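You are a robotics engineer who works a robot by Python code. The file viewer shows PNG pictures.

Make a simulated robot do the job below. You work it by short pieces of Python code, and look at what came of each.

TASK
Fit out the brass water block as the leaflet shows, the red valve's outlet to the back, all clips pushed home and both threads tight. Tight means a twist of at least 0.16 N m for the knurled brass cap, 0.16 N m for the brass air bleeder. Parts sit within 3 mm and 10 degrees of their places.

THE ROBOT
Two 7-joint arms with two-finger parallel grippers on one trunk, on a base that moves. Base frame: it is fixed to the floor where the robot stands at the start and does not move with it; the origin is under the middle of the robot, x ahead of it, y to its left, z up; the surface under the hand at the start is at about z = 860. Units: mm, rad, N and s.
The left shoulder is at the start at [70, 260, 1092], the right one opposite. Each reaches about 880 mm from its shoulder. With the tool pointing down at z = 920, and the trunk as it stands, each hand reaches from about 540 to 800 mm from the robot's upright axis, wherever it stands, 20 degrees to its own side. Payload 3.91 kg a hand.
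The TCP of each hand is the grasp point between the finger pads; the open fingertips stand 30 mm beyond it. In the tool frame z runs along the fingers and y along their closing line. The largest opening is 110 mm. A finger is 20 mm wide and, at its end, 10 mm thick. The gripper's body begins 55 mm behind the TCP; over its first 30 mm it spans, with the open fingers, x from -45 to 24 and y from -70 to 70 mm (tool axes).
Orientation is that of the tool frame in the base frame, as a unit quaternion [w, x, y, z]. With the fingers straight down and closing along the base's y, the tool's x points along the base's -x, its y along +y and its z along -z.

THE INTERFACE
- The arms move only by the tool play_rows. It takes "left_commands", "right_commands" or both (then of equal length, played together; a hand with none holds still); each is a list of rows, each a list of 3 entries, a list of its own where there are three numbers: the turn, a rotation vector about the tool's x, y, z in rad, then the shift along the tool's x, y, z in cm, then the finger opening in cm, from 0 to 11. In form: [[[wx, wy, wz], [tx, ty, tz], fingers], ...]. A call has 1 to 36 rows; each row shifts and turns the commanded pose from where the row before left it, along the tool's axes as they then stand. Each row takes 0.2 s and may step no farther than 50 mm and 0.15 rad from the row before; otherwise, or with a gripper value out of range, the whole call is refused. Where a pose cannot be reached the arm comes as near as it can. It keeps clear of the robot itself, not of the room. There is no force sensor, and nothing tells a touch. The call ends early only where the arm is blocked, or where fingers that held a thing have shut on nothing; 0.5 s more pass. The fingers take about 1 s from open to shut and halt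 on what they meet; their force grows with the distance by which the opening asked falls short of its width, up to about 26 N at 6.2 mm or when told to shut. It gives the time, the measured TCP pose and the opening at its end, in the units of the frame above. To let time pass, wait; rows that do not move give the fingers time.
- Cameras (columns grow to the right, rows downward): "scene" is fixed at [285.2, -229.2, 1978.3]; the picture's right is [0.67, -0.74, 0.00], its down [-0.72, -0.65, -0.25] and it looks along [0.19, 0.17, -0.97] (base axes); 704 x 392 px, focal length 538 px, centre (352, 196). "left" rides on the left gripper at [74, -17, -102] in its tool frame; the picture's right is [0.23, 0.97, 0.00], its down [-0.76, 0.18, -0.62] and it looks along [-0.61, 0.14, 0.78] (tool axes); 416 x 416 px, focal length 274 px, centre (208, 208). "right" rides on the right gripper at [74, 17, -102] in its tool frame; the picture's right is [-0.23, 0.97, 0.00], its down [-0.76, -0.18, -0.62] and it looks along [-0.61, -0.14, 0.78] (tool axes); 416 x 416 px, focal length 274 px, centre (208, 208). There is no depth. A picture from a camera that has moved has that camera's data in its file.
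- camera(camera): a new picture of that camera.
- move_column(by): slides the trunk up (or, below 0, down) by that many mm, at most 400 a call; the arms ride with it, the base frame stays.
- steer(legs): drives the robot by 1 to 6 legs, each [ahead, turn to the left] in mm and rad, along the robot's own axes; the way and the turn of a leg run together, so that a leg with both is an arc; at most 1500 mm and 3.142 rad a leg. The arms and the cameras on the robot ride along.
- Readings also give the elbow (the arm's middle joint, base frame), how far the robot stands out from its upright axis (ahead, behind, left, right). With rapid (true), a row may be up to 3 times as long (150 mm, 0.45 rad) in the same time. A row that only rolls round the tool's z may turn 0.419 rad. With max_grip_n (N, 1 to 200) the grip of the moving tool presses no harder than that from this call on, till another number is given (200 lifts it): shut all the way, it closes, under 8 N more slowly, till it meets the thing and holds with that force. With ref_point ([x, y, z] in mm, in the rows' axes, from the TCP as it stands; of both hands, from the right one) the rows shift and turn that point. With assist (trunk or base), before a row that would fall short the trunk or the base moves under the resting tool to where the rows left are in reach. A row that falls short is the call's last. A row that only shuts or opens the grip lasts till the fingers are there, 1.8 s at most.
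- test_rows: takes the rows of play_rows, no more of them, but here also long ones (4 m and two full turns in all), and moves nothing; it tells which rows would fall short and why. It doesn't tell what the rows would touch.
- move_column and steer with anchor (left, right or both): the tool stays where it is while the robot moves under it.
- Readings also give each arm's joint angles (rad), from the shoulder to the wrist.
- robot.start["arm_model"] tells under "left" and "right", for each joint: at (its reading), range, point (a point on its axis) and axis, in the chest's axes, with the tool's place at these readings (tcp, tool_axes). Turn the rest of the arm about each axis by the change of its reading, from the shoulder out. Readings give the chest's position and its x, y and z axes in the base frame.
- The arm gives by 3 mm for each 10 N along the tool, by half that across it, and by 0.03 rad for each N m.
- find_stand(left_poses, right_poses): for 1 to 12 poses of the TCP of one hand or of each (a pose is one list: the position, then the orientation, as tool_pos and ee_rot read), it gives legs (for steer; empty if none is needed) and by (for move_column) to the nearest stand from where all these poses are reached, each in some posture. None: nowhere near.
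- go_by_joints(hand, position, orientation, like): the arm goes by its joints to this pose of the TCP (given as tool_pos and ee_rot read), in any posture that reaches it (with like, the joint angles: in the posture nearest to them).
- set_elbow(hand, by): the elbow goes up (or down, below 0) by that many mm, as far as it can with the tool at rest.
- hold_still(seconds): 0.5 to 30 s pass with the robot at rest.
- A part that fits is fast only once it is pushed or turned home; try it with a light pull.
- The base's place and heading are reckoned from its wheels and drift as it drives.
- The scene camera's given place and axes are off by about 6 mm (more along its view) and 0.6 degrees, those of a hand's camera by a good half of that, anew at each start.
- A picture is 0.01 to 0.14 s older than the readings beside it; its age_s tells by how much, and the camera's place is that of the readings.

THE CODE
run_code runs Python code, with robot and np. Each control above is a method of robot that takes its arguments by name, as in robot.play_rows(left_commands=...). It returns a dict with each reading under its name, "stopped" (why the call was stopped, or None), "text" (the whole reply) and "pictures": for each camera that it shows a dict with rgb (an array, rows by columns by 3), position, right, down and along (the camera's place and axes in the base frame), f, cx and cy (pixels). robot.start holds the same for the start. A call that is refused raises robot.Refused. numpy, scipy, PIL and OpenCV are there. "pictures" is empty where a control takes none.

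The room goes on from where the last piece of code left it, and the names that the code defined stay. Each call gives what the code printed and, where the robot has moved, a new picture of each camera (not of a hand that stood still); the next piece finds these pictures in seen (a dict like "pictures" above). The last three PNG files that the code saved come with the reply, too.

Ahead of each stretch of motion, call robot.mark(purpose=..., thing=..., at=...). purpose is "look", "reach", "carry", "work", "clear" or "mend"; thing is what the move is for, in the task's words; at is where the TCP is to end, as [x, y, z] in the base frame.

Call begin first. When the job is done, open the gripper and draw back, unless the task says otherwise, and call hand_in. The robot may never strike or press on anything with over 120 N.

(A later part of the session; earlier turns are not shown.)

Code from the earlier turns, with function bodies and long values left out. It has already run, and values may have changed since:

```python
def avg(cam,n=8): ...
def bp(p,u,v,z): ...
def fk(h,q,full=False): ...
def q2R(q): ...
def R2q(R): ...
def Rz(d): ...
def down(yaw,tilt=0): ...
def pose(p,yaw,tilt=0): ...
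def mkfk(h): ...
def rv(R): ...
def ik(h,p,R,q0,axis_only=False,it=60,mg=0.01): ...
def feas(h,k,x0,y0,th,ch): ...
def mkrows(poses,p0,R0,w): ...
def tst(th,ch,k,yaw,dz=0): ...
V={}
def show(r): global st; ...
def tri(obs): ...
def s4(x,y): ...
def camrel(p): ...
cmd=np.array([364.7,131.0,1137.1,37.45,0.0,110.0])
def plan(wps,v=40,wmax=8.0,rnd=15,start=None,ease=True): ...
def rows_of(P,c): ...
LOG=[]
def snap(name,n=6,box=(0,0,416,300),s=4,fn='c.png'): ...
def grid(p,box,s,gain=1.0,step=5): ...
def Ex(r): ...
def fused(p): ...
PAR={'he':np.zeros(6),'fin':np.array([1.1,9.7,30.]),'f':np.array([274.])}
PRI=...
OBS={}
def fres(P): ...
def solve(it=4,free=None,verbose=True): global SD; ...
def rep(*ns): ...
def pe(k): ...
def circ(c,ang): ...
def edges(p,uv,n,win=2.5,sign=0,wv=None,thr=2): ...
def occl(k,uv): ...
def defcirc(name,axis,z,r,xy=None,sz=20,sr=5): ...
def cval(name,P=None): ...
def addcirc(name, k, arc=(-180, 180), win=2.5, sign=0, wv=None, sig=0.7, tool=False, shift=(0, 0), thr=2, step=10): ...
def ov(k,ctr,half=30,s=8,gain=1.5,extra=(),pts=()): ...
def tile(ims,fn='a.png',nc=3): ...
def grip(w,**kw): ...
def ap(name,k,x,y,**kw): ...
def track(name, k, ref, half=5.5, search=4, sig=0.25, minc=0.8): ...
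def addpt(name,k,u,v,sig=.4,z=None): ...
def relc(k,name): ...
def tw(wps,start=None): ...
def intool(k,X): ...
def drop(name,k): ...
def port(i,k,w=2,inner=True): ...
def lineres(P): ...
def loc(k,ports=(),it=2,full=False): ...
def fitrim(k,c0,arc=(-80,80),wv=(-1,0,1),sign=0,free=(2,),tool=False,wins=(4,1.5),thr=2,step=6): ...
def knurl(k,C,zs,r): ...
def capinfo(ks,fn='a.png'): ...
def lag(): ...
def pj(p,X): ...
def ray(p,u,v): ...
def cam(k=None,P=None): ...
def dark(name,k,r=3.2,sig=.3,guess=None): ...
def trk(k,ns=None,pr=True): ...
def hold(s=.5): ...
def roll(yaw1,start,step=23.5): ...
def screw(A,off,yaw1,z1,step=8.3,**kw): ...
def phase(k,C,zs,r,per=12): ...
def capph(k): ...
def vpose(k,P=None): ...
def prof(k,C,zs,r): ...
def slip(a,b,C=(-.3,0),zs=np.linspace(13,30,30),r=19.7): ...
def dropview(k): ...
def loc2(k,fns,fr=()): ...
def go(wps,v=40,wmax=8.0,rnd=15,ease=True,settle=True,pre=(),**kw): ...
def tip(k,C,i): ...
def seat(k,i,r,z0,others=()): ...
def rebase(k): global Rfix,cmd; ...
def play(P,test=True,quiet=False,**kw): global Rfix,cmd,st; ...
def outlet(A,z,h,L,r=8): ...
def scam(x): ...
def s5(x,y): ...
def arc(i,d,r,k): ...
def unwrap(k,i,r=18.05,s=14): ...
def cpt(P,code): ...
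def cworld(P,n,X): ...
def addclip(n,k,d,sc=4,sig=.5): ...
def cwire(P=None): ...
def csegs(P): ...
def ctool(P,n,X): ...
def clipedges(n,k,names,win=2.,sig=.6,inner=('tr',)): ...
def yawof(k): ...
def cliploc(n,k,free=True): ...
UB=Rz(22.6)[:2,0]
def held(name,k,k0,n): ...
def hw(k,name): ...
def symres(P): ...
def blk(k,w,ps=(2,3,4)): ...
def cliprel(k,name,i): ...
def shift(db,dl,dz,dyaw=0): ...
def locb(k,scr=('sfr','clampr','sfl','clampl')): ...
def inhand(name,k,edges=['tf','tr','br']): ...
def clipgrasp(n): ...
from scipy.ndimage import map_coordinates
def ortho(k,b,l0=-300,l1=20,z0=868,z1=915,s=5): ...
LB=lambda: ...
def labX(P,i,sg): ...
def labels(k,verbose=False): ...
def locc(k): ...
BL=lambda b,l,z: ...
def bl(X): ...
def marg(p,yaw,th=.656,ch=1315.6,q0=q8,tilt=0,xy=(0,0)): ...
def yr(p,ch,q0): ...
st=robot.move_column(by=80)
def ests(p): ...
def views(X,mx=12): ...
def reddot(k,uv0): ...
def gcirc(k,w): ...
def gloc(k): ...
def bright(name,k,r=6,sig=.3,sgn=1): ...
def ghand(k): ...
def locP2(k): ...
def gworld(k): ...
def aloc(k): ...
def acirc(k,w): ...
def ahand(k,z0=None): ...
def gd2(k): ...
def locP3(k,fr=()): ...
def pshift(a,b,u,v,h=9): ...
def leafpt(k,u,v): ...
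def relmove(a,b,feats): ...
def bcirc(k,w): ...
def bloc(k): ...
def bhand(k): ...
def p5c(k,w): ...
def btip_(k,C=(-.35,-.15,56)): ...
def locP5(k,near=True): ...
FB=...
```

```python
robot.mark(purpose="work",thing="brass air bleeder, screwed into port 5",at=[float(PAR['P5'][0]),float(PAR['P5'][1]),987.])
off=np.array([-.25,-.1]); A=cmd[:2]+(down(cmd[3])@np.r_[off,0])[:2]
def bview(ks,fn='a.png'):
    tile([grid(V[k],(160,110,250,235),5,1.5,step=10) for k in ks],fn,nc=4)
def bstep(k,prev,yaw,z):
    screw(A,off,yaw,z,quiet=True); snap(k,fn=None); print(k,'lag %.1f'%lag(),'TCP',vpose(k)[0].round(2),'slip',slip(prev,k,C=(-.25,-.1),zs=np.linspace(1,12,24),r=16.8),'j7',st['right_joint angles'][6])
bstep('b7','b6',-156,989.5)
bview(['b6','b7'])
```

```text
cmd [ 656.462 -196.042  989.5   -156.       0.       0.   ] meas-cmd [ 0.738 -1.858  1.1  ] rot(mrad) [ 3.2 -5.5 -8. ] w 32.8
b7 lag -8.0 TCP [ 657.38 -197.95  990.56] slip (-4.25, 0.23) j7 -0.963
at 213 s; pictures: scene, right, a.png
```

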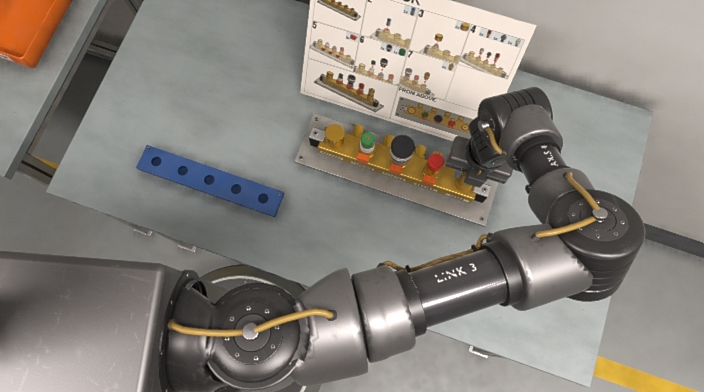

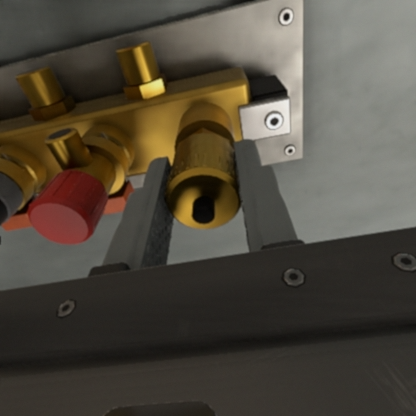

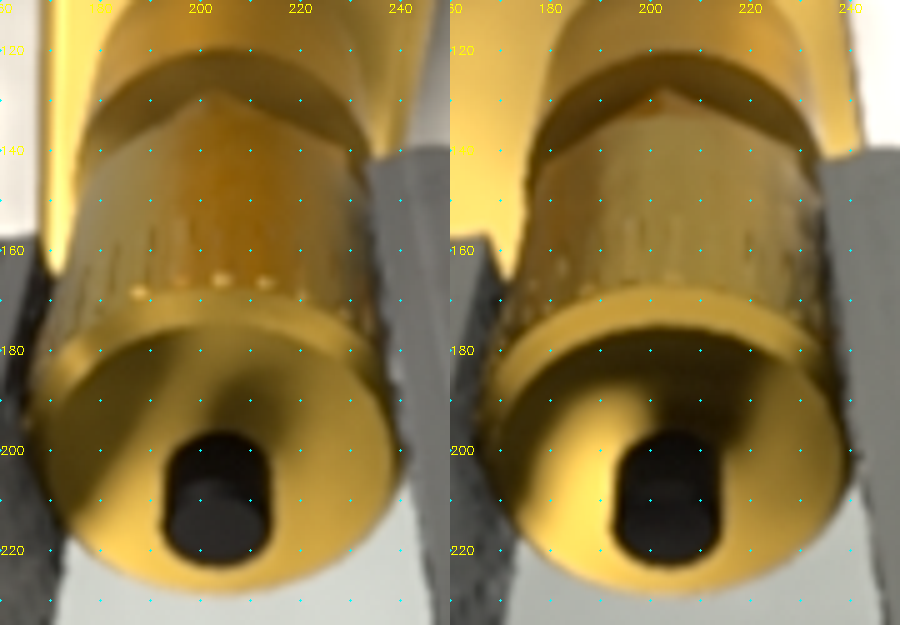

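```python
def hexang(k,a0=7.,z=44.3,r=15.5):
    c=cam(); best=None; G=V[k]['f32']
    def score(a,z):
        s=0;n=0
        for j in range(-2,2):
            p,q=[np.array([-.25+r*np.cos(np.radians(a+60*m)),-.1+r*np.sin(np.radians(a+60*m)),z]) for m in(j,j+1)]; mid=a+60*j+30
            if abs(mid-13)>50: continue
            X=p+(q-p)*np.linspace(.05,.95,14)[:,None]; nn=np.r_[np.cos(np.radians(mid)),np.sin(np.radians(mid)),0]
            I=[np.stack([map_coordinates(G[...,ch],(pj(c,X+d*nn)-.5).T[::-1],order=1) for ch in range(3)],1) for d in(-.6,.6)]
            s+=np.linalg.norm(I[0]-I[1],axis=1).sum(); n+=14
        return s/max(n,1)
    S=[(score(a,zz),a,zz) for a in np.arange(-17,43,.5) for zz in np.arange(z-1.5,z+1.6,.5)]
    return [round(float(x),1) for x in max(S)]
def binfo(k):
    print(k,'port rim in tool',fitrim(k,[-.25,-.1,47,18.1],arc=(130,230),wv=None,free=(2,),tool=True,wins=(4,1.5),thr=1.2),'hex(score,ang,z)',hexang(k),'tip',fitrim(k,[-.3,-.1,-10.66,4.87],arc=(-85,85),wv=(1,1,1),free=(1,2),tool=True,thr=6,wins=(3,1.5),step=10)[0])
bstep('b8','b7',-264,989.3)
for k in('b6','b7','b8'): binfo(k)
bview(['b6','b7','b8'])
```

```text
cmd [ 656.12  -196.312  989.3   -264.       0.       0.   ] meas-cmd [ 2.68  -0.588 -0.9  ] rot(mrad) [ 0.1 -2.8 -5.7] w 32.8
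b8 lag -5.7 TCP [ 657.83 -197.76  989.37] slip (0.0, 0.35) j7 0.908
b6 port rim in tool (array([-0.25, -0.1 , 48.23, 18.1 ]), 17, 0.12) hex(score,ang,z) [26.9, 10.0, 43.8] tip [ -0.3   -0.1  -10.67   4.87]
b7 port rim in tool (array([-0.25, -0.1 , 47.36, 18.1 ]), 17, 0.14) hex(score,ang,z) [43.0, 10.0, 43.8] tip [ -0.3   -0.11 -10.66   4.87]
b8 port rim in tool (array([-0.25, -0.1 , 47.62, 18.1 ]), 17, 0.11) hex(score,ang,z) [13.6, 10.5, 43.8] tip [ -0.3   -0.12 -10.74   4.87]
at 216 s; pictures: scene, right, a.png
```

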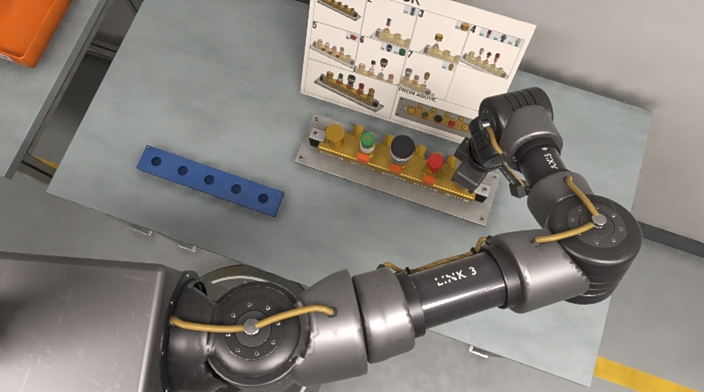

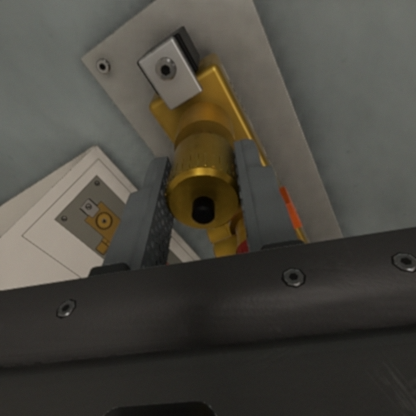

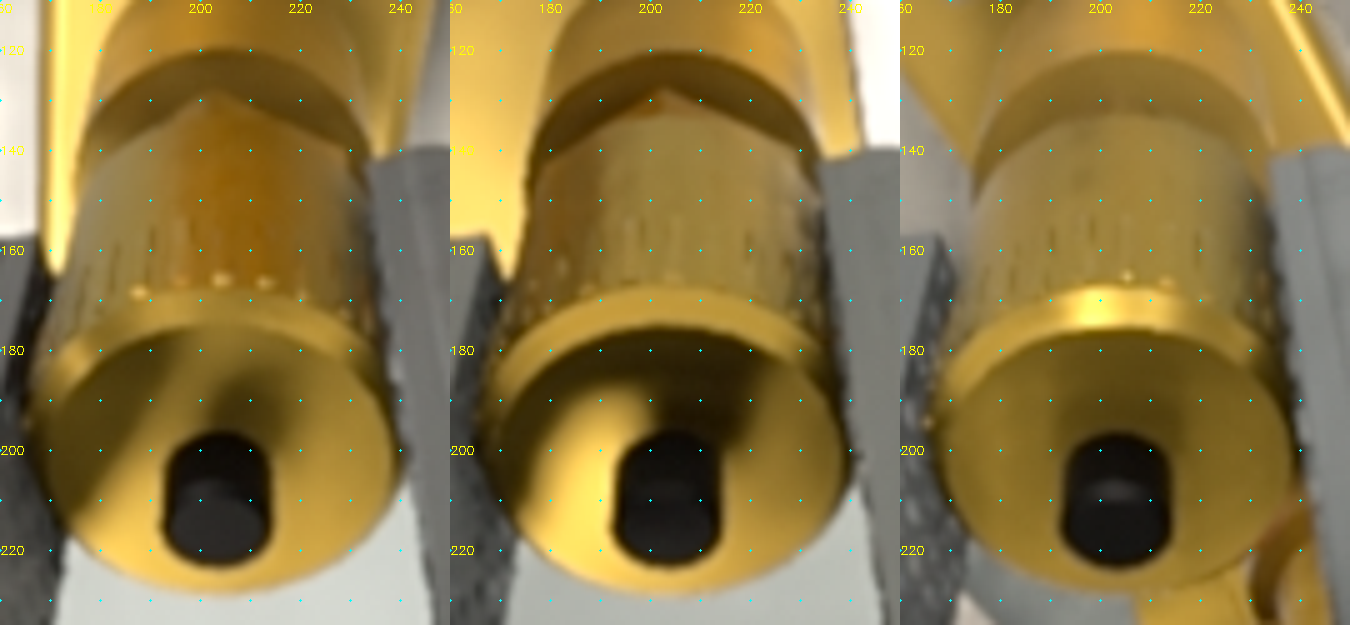

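```python
bstep('b9','b8',-378,989.0); binfo('b9'); bview(['b6','b7','b8','b9'])
```

```text
cmd [ 655.986 -195.88   989.    -378.       0.       0.   ] meas-cmd [ 2.514 -1.42   0.7  ] rot(mrad) [-2.3 -1.7 -1. ] w 32.8
b9 lag -1.0 TCP [ 658.   -197.57  988.62] slip (0.25, 0.66) j7 2.864
b9 port rim in tool (array([-0.25, -0.1 , 46.88, 18.1 ]), 14, 0.13) hex(score,ang,z) [17.4, 40.0, 42.8] tip [ -0.3   -0.15 -10.75   4.87]
at 219 s; pictures: scene, right, a.png
```

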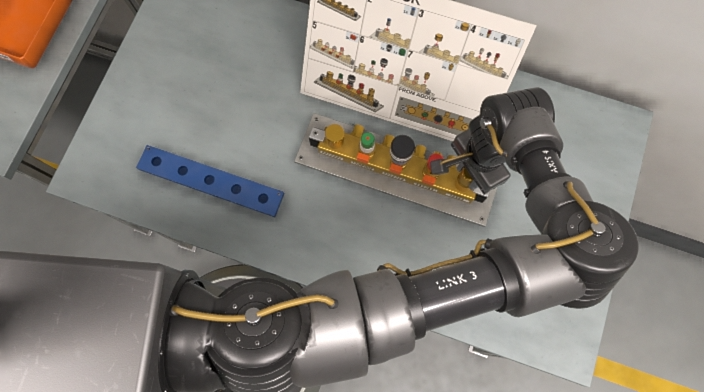

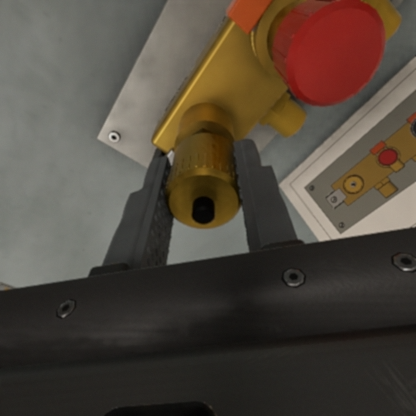

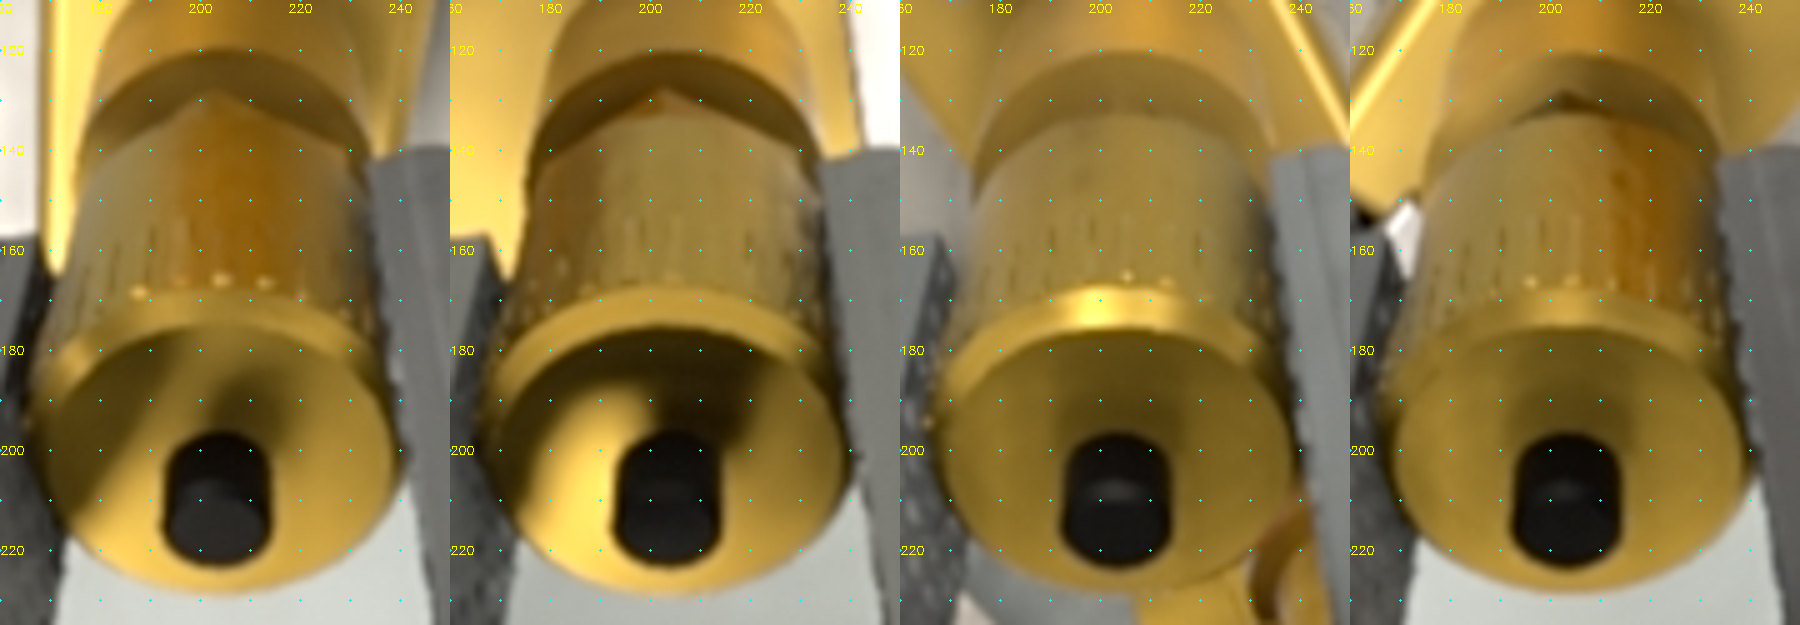

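```python
def regrip(z,yaw=-46):
    c0=cmd.copy(); c0[5]=46
    play([c0],test=False,quiet=True)
    assert st['right_width']>42
    P=roll(yaw,cmd.copy()); e=A-(down(yaw)@np.r_[off,0])[:2]; s=cmd.copy()
    for i,c in enumerate(P): f=(i+1)/len(P); c[:2]=s[:2]+(e-s[:2])*f; c[2]=s[2]+(z-s[2])*f
    play(P,quiet=True); grip(0,max_grip_n=26)
regrip(990.3)
snap('b10',fn=None); print(lag()); binfo('b10'); a,b=bhand('b10')
```

```text
cmd [ 655.986 -195.88   989.    -378.       0.      46.   ] meas-cmd [ 0.914 -1.32  -2.3  ] rot(mrad) [ 5.2  7.3 -1. ] w 45.8
   cmd [ 656.091 -195.803  990.3    -46.       0.      46.   ] meas-cmd [ 0.609 -1.197 -1.1  ] rot(mrad) [ 1.8 -0.8  3.6] w 45.8
   cmd [ 656.091 -195.803  990.3    -46.       0.       0.   ] meas-cmd [ 1.209 -0.997 -2.1  ] rot(mrad) [ 1.1 -2.6 -9. ] w 32.9
-9.032398652330281
b10 port rim in tool (array([-0.25, -0.1 , 43.82, 18.1 ]), 17, 0.13) hex(score,ang,z) [15.8, -2.5, 42.8] tip [ -0.3    0.14 -12.36   4.87]
b10 tip (array([ -1.84,  -0.25, -10.66,   4.87]), 18, 0.11) face (array([-1.54, -0.25, -3.  , 15.14]), 17, 0.15)
at 225 s; pictures: scene, right
```

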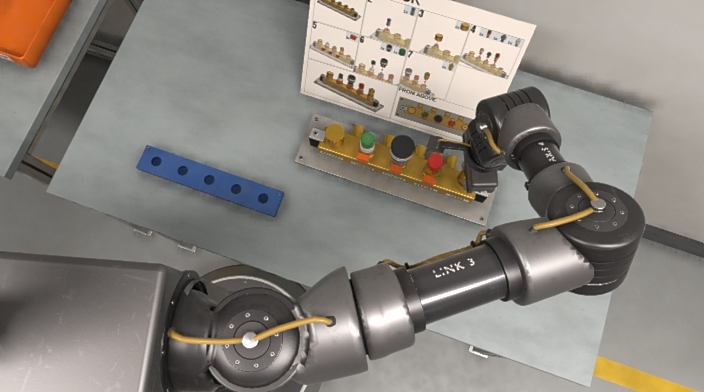

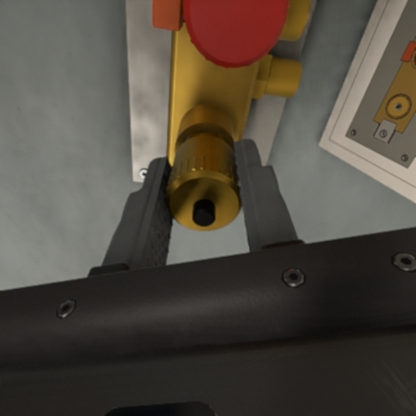

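```python
off=np.array([-1.25,-.15]); A=cmd[:2]+(down(cmd[3])@np.r_[off,0])[:2]; print(A)
def binfo(k):
    r=fitrim(k,[*off,46,18.1],arc=(130,230),wv=None,free=(2,),tool=True,wins=(4,1.5),thr=1.2); t=fitrim(k,[*off,-11,4.87],arc=(-85,85),wv=(1,1,1),free=(1,2),tool=True,thr=6,wins=(3,1.5),step=10)[0]
    print(k,'rim',r,'tip',t,'gap %.2f'%(r[0][2]-t[2]-54.5))
def bstep(k,prev,yaw,z):
    screw(A,off,yaw,z,quiet=True); snap(k,fn=None); s=slip(prev,k,C=off,zs=np.linspace(1,12,24),r=16.8); print(k,'lag %.1f'%lag(),'TCP',vpose(k)[0].round(2),'slip',s,'j7',st['right_joint angles'][6]); binfo(k); return s
binfo('b10'); bstep('b11','b10',-158,989.8)
bview(['b10','b11'])
```

```text
[ 656.852 -196.807]
b10 rim (array([-1.25, -0.15, 46.37, 18.1 ]), 17, 0.12) tip [ -1.25  -0.11 -11.29   4.87] gap 3.16
   cmd [ 658.067 -196.478  989.8   -158.       0.       0.   ] meas-cmd [ 1.133 -2.122 -2.2  ] rot(mrad) [ 0.   0.  -5.7] w 32.9
b11 lag -5.7 TCP [ 658.6  -198.14  987.53] slip (6.0, 0.53) j7 -0.937
b11 rim (array([-1.25, -0.15, 45.66, 18.1 ]), 17, 0.11) tip [ -1.25  -0.11 -11.3    4.87] gap 2.46
at 228 s; pictures: scene, right, a.png
```

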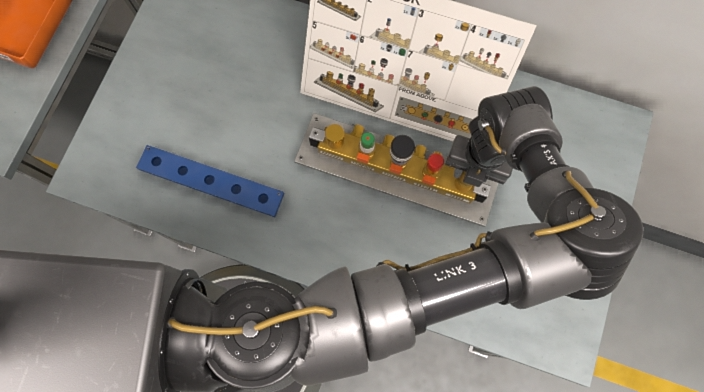

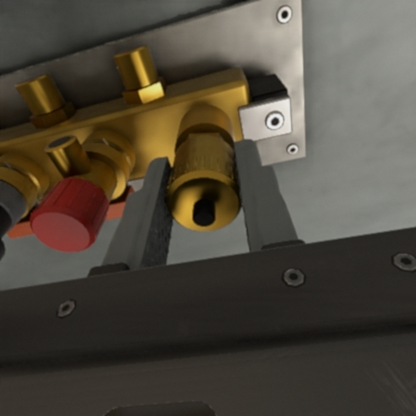

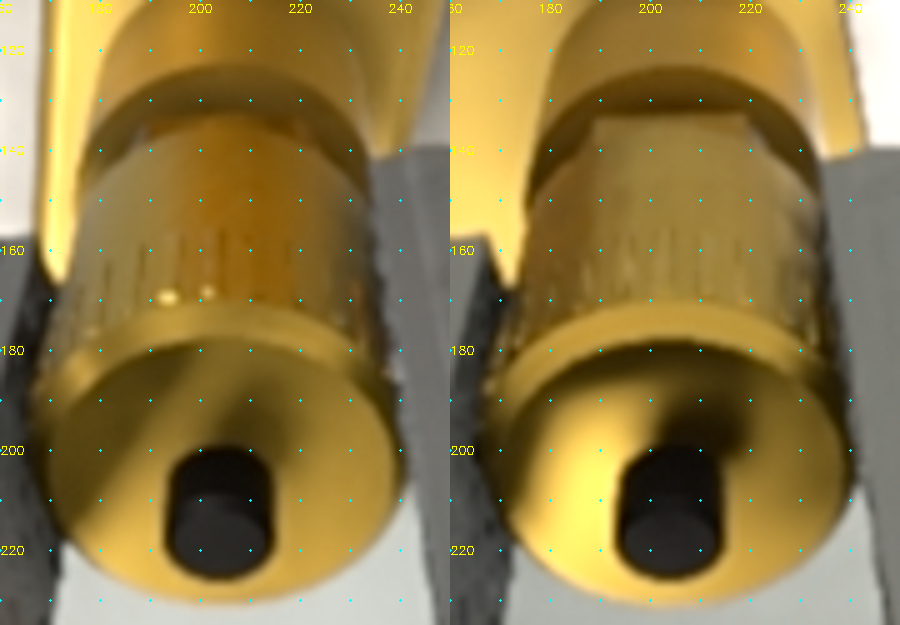

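```python
bstep('b12','b11',-268,989.2)
bview(['b10','b11','b12'])
```

```text
cmd [ 656.745 -198.061  989.2   -268.       0.       0.   ] meas-cmd [ 1.755 -1.139 -3.5  ] rot(mrad) [-0.   2.8 -6.6] w 32.9
b12 lag -6.6 TCP [ 657.07 -199.68  986.47] slip (6.0, 0.36) j7 0.963
b12 rim (array([-1.25, -0.15, 45.34, 18.1 ]), 17, 0.02) tip [ -1.25  -0.08 -11.25   4.87] gap 2.09
at 231 s; pictures: scene, right, a.png
```

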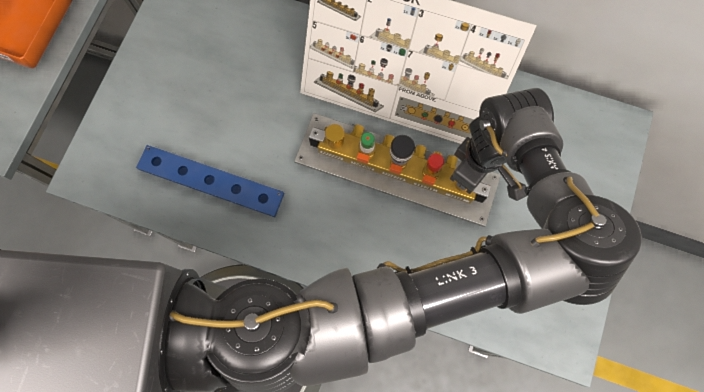

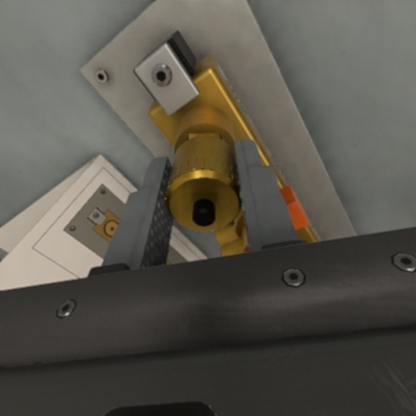

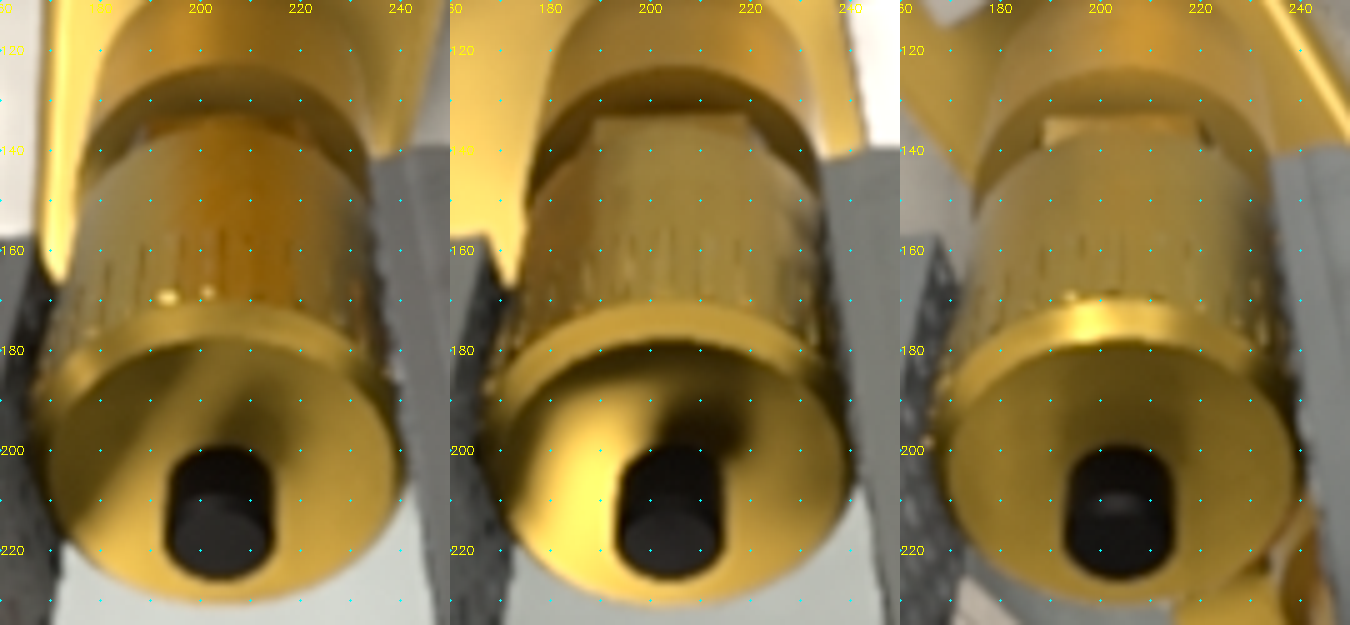

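```python
bstep('b13','b12',-379,988.6)
bview(['b10','b11','b12','b13'])
```

```text
cmd [ 655.719 -196.258  988.6   -379.       0.       0.   ] meas-cmd [ 0.681 -1.742 -2.9  ] rot(mrad) [ 0.3  2.  -5.9] w 32.9
b13 lag -5.9 TCP [ 656.24 -197.09  987.21] slip (0.0, 0.82) j7 2.896
b13 rim (array([-1.25, -0.15, 44.66, 18.1 ]), 17, 0.12) tip [ -1.25  -0.11 -11.22   4.87] gap 1.38
at 234 s; pictures: scene, right, a.png
```

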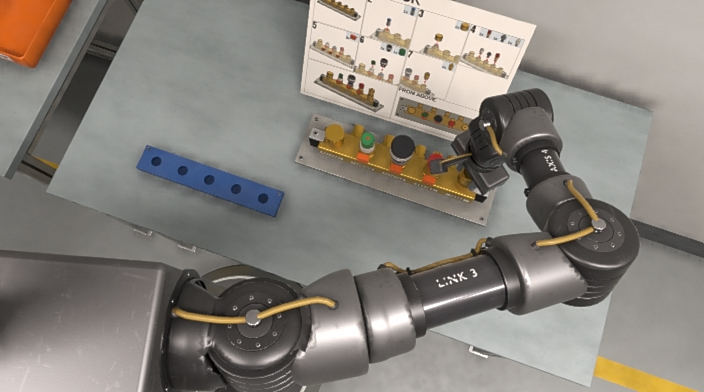

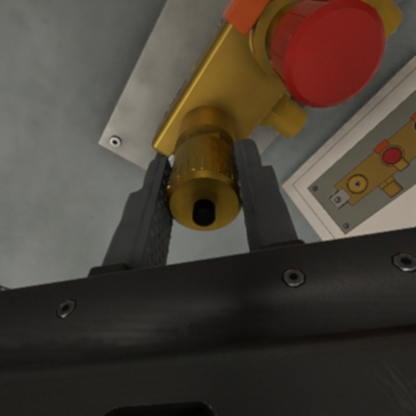

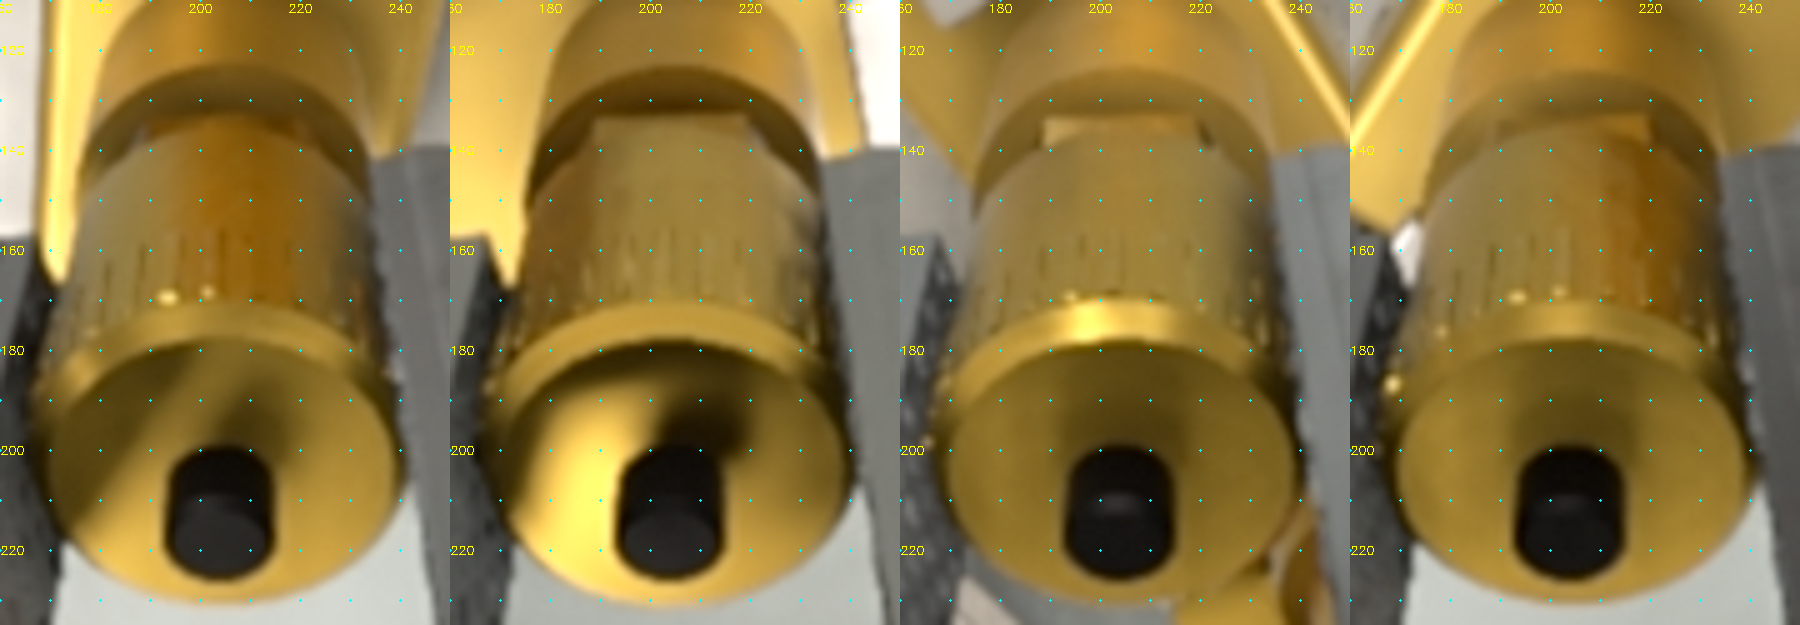

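```python
off=np.array([-.2,-.1]); regrip(988.8,-45)
snap('b14',fn=None); print(lag())
def boff(k):
    t=fitrim(k,[0,0,-10.66,4.87],arc=(-85,85),wv=(1,1,1),free=(0,1),tool=True,thr=6,wins=(5,1.5),step=10)[0]
    loc2(k,[lambda w:addcirc('p5out',k,(110,250),win=min(w,2.5),sign=0,thr=1.5),lambda w:addcirc('r4top',k,(-100,100),win=w,wv=(-1,1,0),thr=6,sig=1.2)])
    X=intool(k,np.r_[PAR['P5'],975]); print('tip',t,'axis in tool',X); return X
X0=boff('b10'); X=boff('b14')
off=np.array([-1.25+X[0]-X0[0],-.12]); A=cmd[:2]+(down(cmd[3])@np.r_[off,0])[:2]; print(off,A); binfo('b14')
bstep('b15','b14',-157,988.2)
bview(['b14','b15'])
```

```text
cmd [ 655.719 -196.258  988.6   -379.       0.      46.   ] meas-cmd [ 0.581 -1.142  0.8  ] rot(mrad) [ 0.3  2.  -5.9] w 46.4
   cmd [ 656.781 -196.595  988.8    -45.       0.      46.   ] meas-cmd [ 1.019 -2.205 -0.2  ] rot(mrad) [ 7.1  1.4 -5. ] w 46.4
   cmd [ 656.781 -196.595  988.8    -45.       0.       0.   ] meas-cmd [ 1.519 -1.705 -0.2  ] rot(mrad) [ 7.1  1.4 -5. ] w 33.5
-4.953226105719356
b10 TCP [ 657.05 -196.66  988.47] act-cmd [ 0.96 -0.86 -1.83] rot mrad [ 1.4 -0.6 -9.7]
tip [ -1.83  -0.26 -10.66   4.87] axis in tool [-1.241 -0.298 13.473]
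b14 TCP [ 658.03 -197.9   988.64] act-cmd [ 1.25 -1.31 -0.16] rot mrad [ 9.1  1.9 -5.7]
tip [  1.85   0.47 -10.66   4.87] axis in tool [ 0.234 -0.202 13.645]
[ 0.226 -0.12 ] [ 656.536 -196.52 ]
b14 rim (array([ 0.23, -0.12, 45.82, 18.1 ]), 17, 0.13) tip [ 0.23  0.04 -8.75  4.87] gap 0.07
   cmd [ 656.375 -196.719  988.2   -157.       0.       0.   ] meas-cmd [ 1.825 -1.281  1.4  ] rot(mrad) [ 2.4 -1.6 -4.7] w 33.5
b15 lag -4.7 TCP [ 658.19 -198.16  989.21] slip (-3.0, 0.46) j7 -0.951
b15 rim (array([ 0.23, -0.12, 45.49, 18.1 ]), 17, 0.14) tip [ 0.23  0.02 -8.84  4.87] gap -0.17
at 243 s; pictures: scene, right, a.png
```

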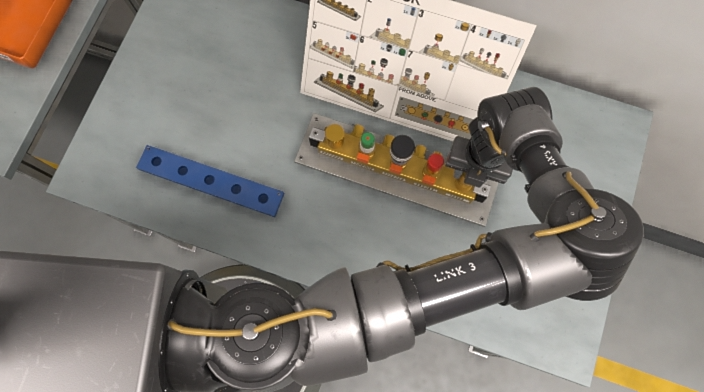

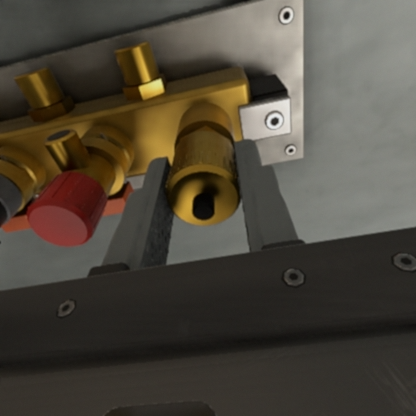

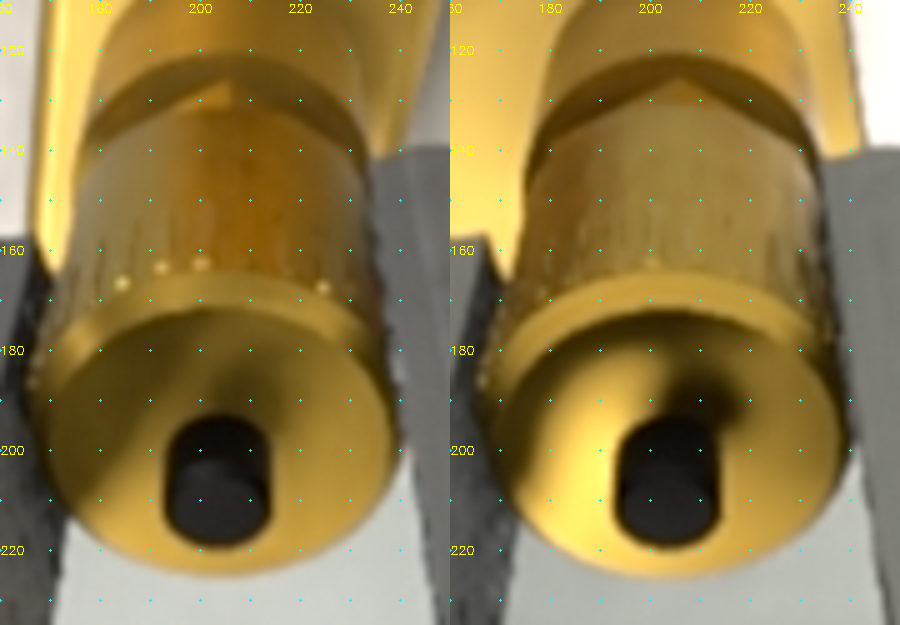

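```python
bstep('b16','b15',-231,987.7)
bview(['b14','b15','b16'])
```

```text
cmd [ 656.301 -196.42   987.7   -231.       0.       0.   ] meas-cmd [ 1.899 -1.48   1.5  ] rot(mrad) [ 0.   0.  -5.9] w 33.5
b16 lag -5.9 TCP [ 657.85 -198.28  988.32] slip (-6.0, 0.44) j7 0.328
b16 rim (array([ 0.23, -0.12, 45.54, 18.1 ]), 16, 0.12) tip [ 0.23  0.01 -8.88  4.87] gap -0.08
at 245 s; pictures: scene, right, a.png
```

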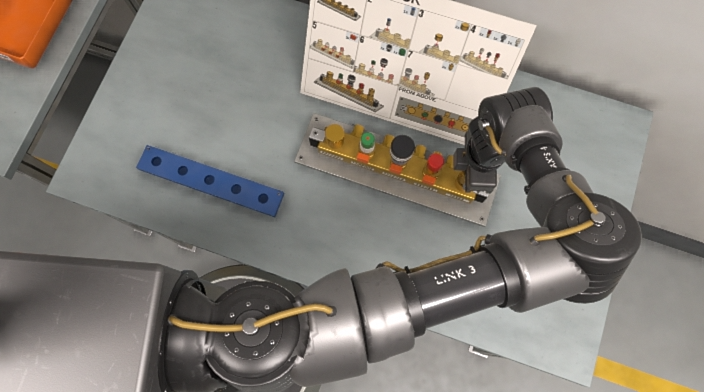

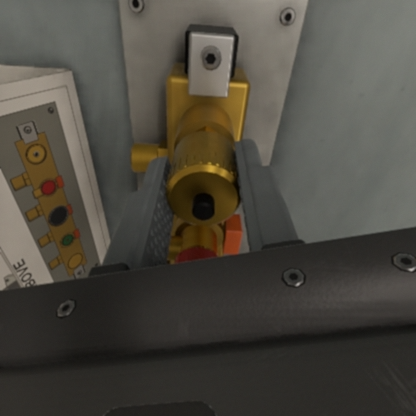

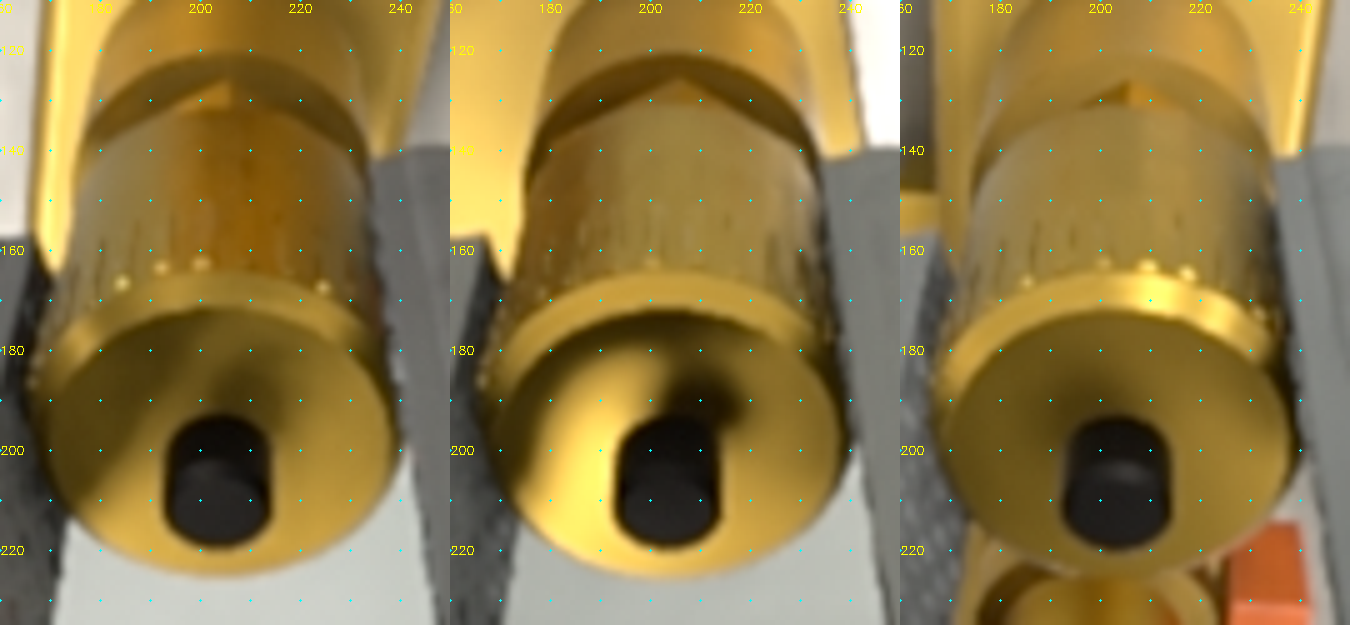

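```python
bstep('b17','b16',-305,987.4)
bview(['b14','b15','b16','b17'])
```

```text
cmd [ 656.568 -196.266  987.4   -305.       0.       0.   ] meas-cmd [ 1.332 -2.334  0.4  ] rot(mrad) [ 1.8  0.9 -8.5] w 33.5
b17 lag -8.5 TCP [ 657.41 -198.3   987.84] slip (0.75, 0.81) j7 1.609
b17 rim (array([ 0.23, -0.12, 44.73, 18.1 ]), 17, 0.27) tip [  0.23  -1.32 -11.81   4.87] gap 2.04
at 248 s; pictures: scene, right, a.png
```

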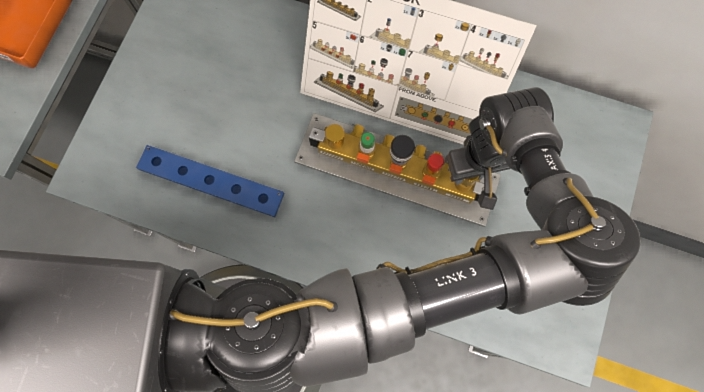

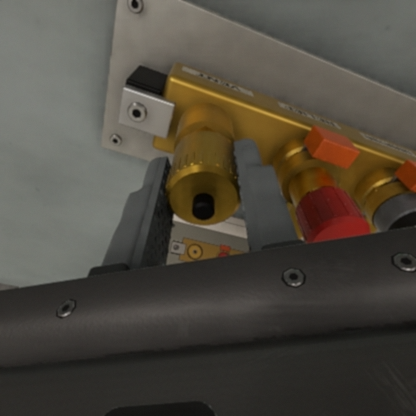

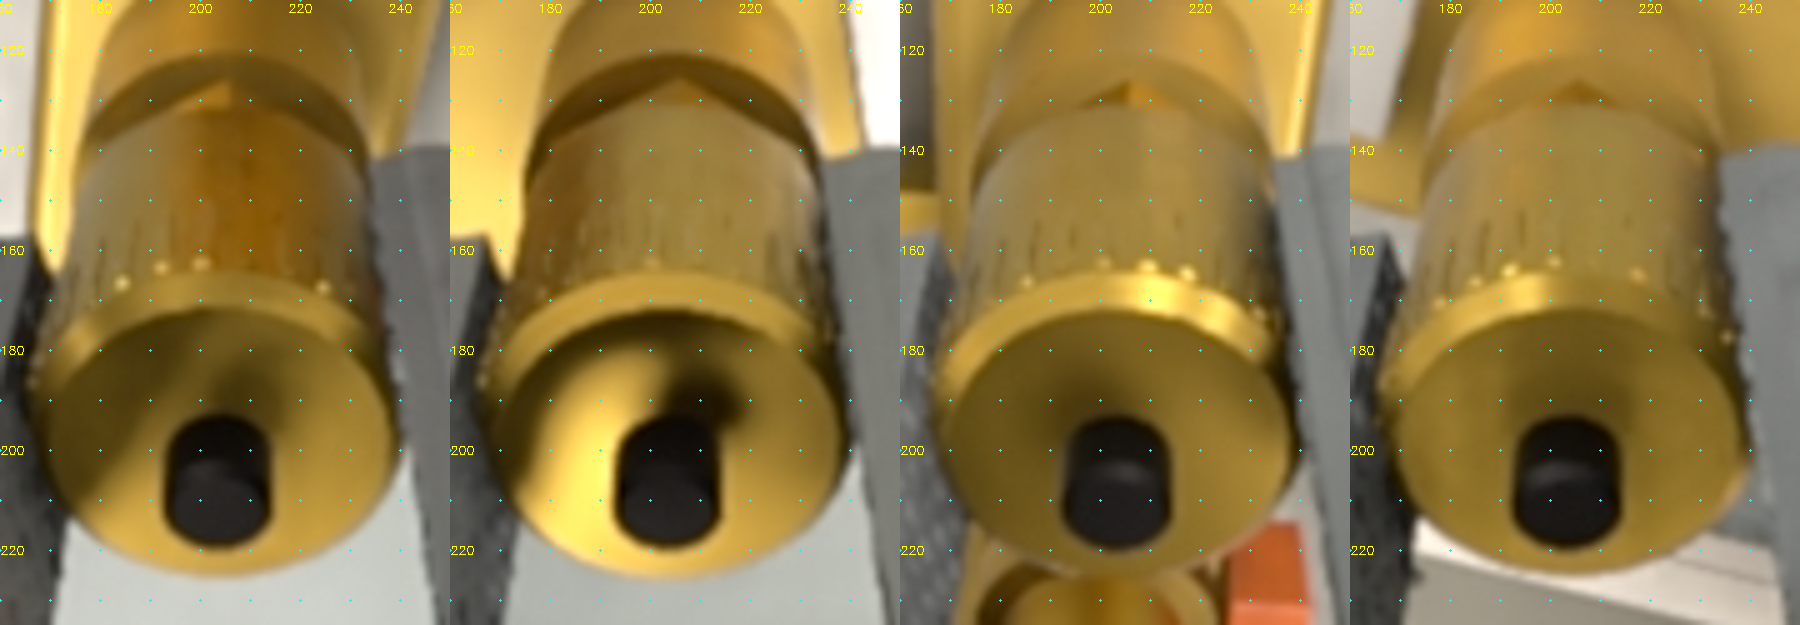

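```python
bstep('b18','b17',-380,987.1)
bview(['b14','b16','b17','b18'])
```

```text
cmd [ 656.79  -196.484  987.1   -380.       0.       0.   ] meas-cmd [ 1.11  -2.116  0.3  ] rot(mrad) [ 2.  -0.3 -4.9] w 33.5
b18 lag -4.9 TCP [ 657.65 -197.93  987.85] slip (-0.25, 0.82) j7 2.899
b18 rim (array([ 0.23, -0.12, 44.64, 18.1 ]), 15, 0.09) tip [ 0.23 -0.03 -8.76  4.87] gap -1.10
at 250 s; pictures: scene, right, a.png
```

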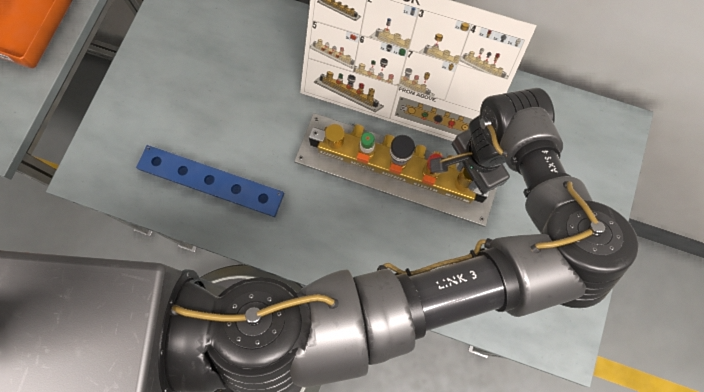

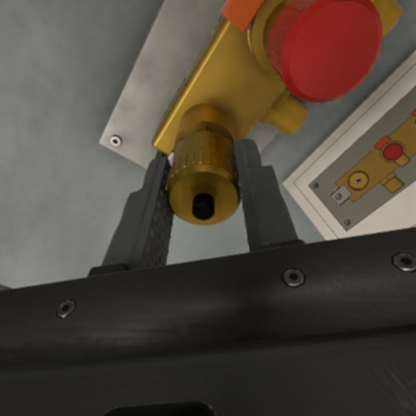

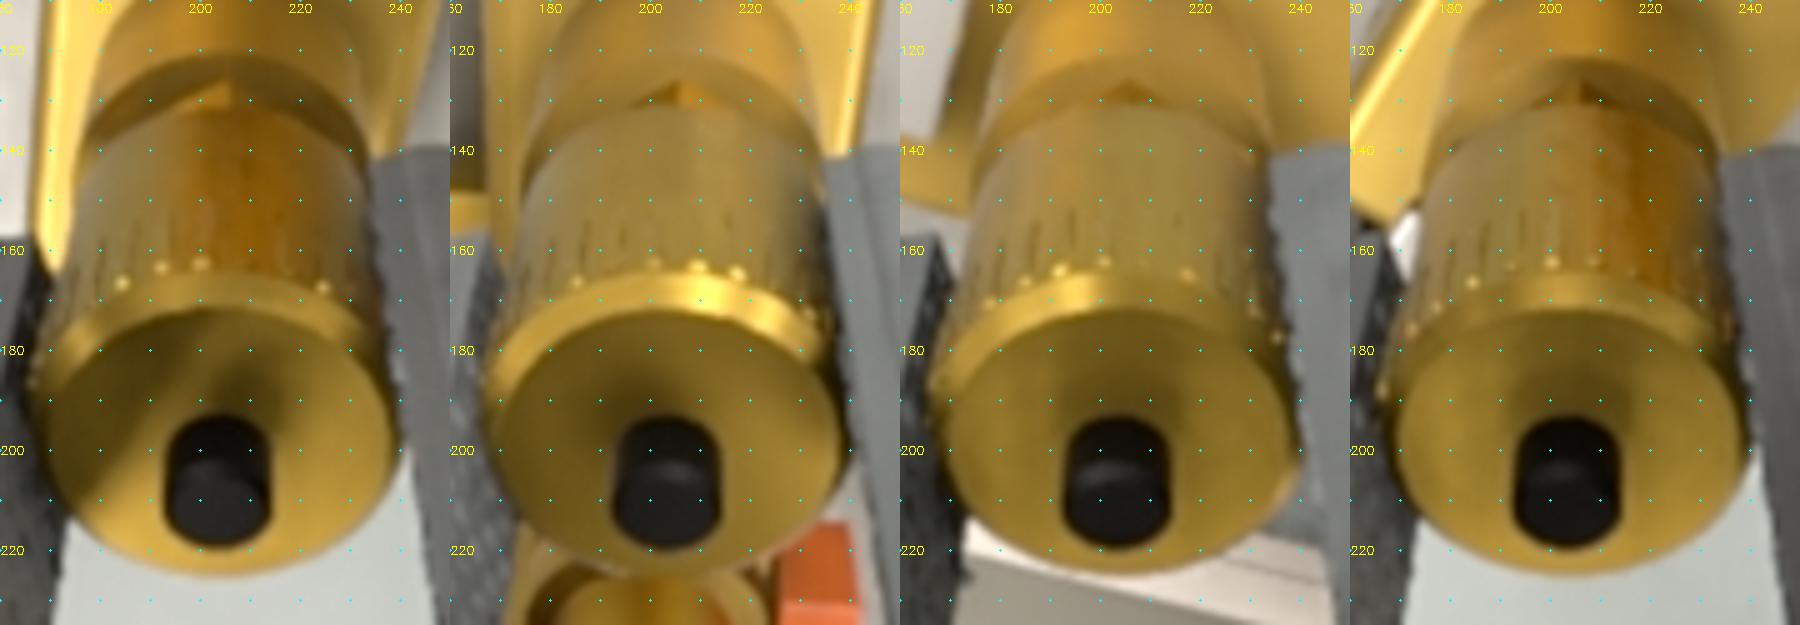

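```python
off=np.array([-.3,-.1]); regrip(986.6,-140)
snap('b19',fn=None); print('lag',lag())
def boff2(k):
    loc2(k,[lambda w:addcirc('p5out',k,(110,250),win=min(w,2.5),sign=0,thr=1.5)]+[(lambda n:lambda w:dark(n,k,r=2.7 if n[0]=='s' else 3.2,sig=.4))(n) for n in('sfr','sbr','clampr')])
    X=intool(k,np.r_[PAR['P5'],975]); print([q[0] for q in OBS if isinstance(q,tuple) and q[1]==k],'axis in tool',X); return X
X=boff2('b19'); off=np.array([X[0],-.12]); A=cmd[:2]+(down(cmd[3])@np.r_[off,0])[:2]; print(off,A)
bstep('b20','b19',-190,986.4); boff2('b20')
bview(['b19','b20'])
```

```text
cmd [ 656.79  -196.484  987.1   -380.       0.      46.   ] meas-cmd [ 0.11  -2.616  0.2  ] rot(mrad) [ 0.   0.  -6.9] w 46.2
   cmd [ 656.83  -196.404  986.6   -140.       0.      46.   ] meas-cmd [ 2.57  -1.996  1.4  ] rot(mrad) [ 5.   3.9 -0.2] w 46.2
   cmd [ 656.83  -196.404  986.6   -140.       0.       0.   ] meas-cmd [ 1.97  -2.696  1.3  ] rot(mrad) [ 2.4  5.1 -2.1] w 33.4
lag -2.1276234009208244
b19 TCP [ 657.9  -197.8   987.57] act-cmd [ 1.07 -1.4   0.97] rot mrad [ 2.5  5.2 -2.2]
['p5out', 'sbr', 'clampr'] axis in tool [-0.09  -0.103 12.571]
[-0.09 -0.12] [ 656.684 -196.369]
   cmd [ 656.752 -196.503  986.4   -190.       0.       0.   ] meas-cmd [ 2.048 -2.497  1.2  ] rot(mrad) [ 6.2  1.5 -1.7] w 32.8
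b20 lag -1.7 TCP [ 657.88 -198.43  987.64] slip (-6.0, 0.22) j7 -0.387
b20 rim (array([-0.09, -0.12, 46.13, 18.1 ]), 15, 0.14) tip [-0.09 -0.21 -7.16  4.87] gap -1.21
b20 TCP [ 658.13 -198.08  988.33] act-cmd [ 1.38 -1.57  1.93] rot mrad [ 5.3  1.2 -0.2]
['p5out', 'sfr', 'clampr'] axis in tool [-0.457 -0.176 13.332]
at 256 s; pictures: scene, right, a.png
```

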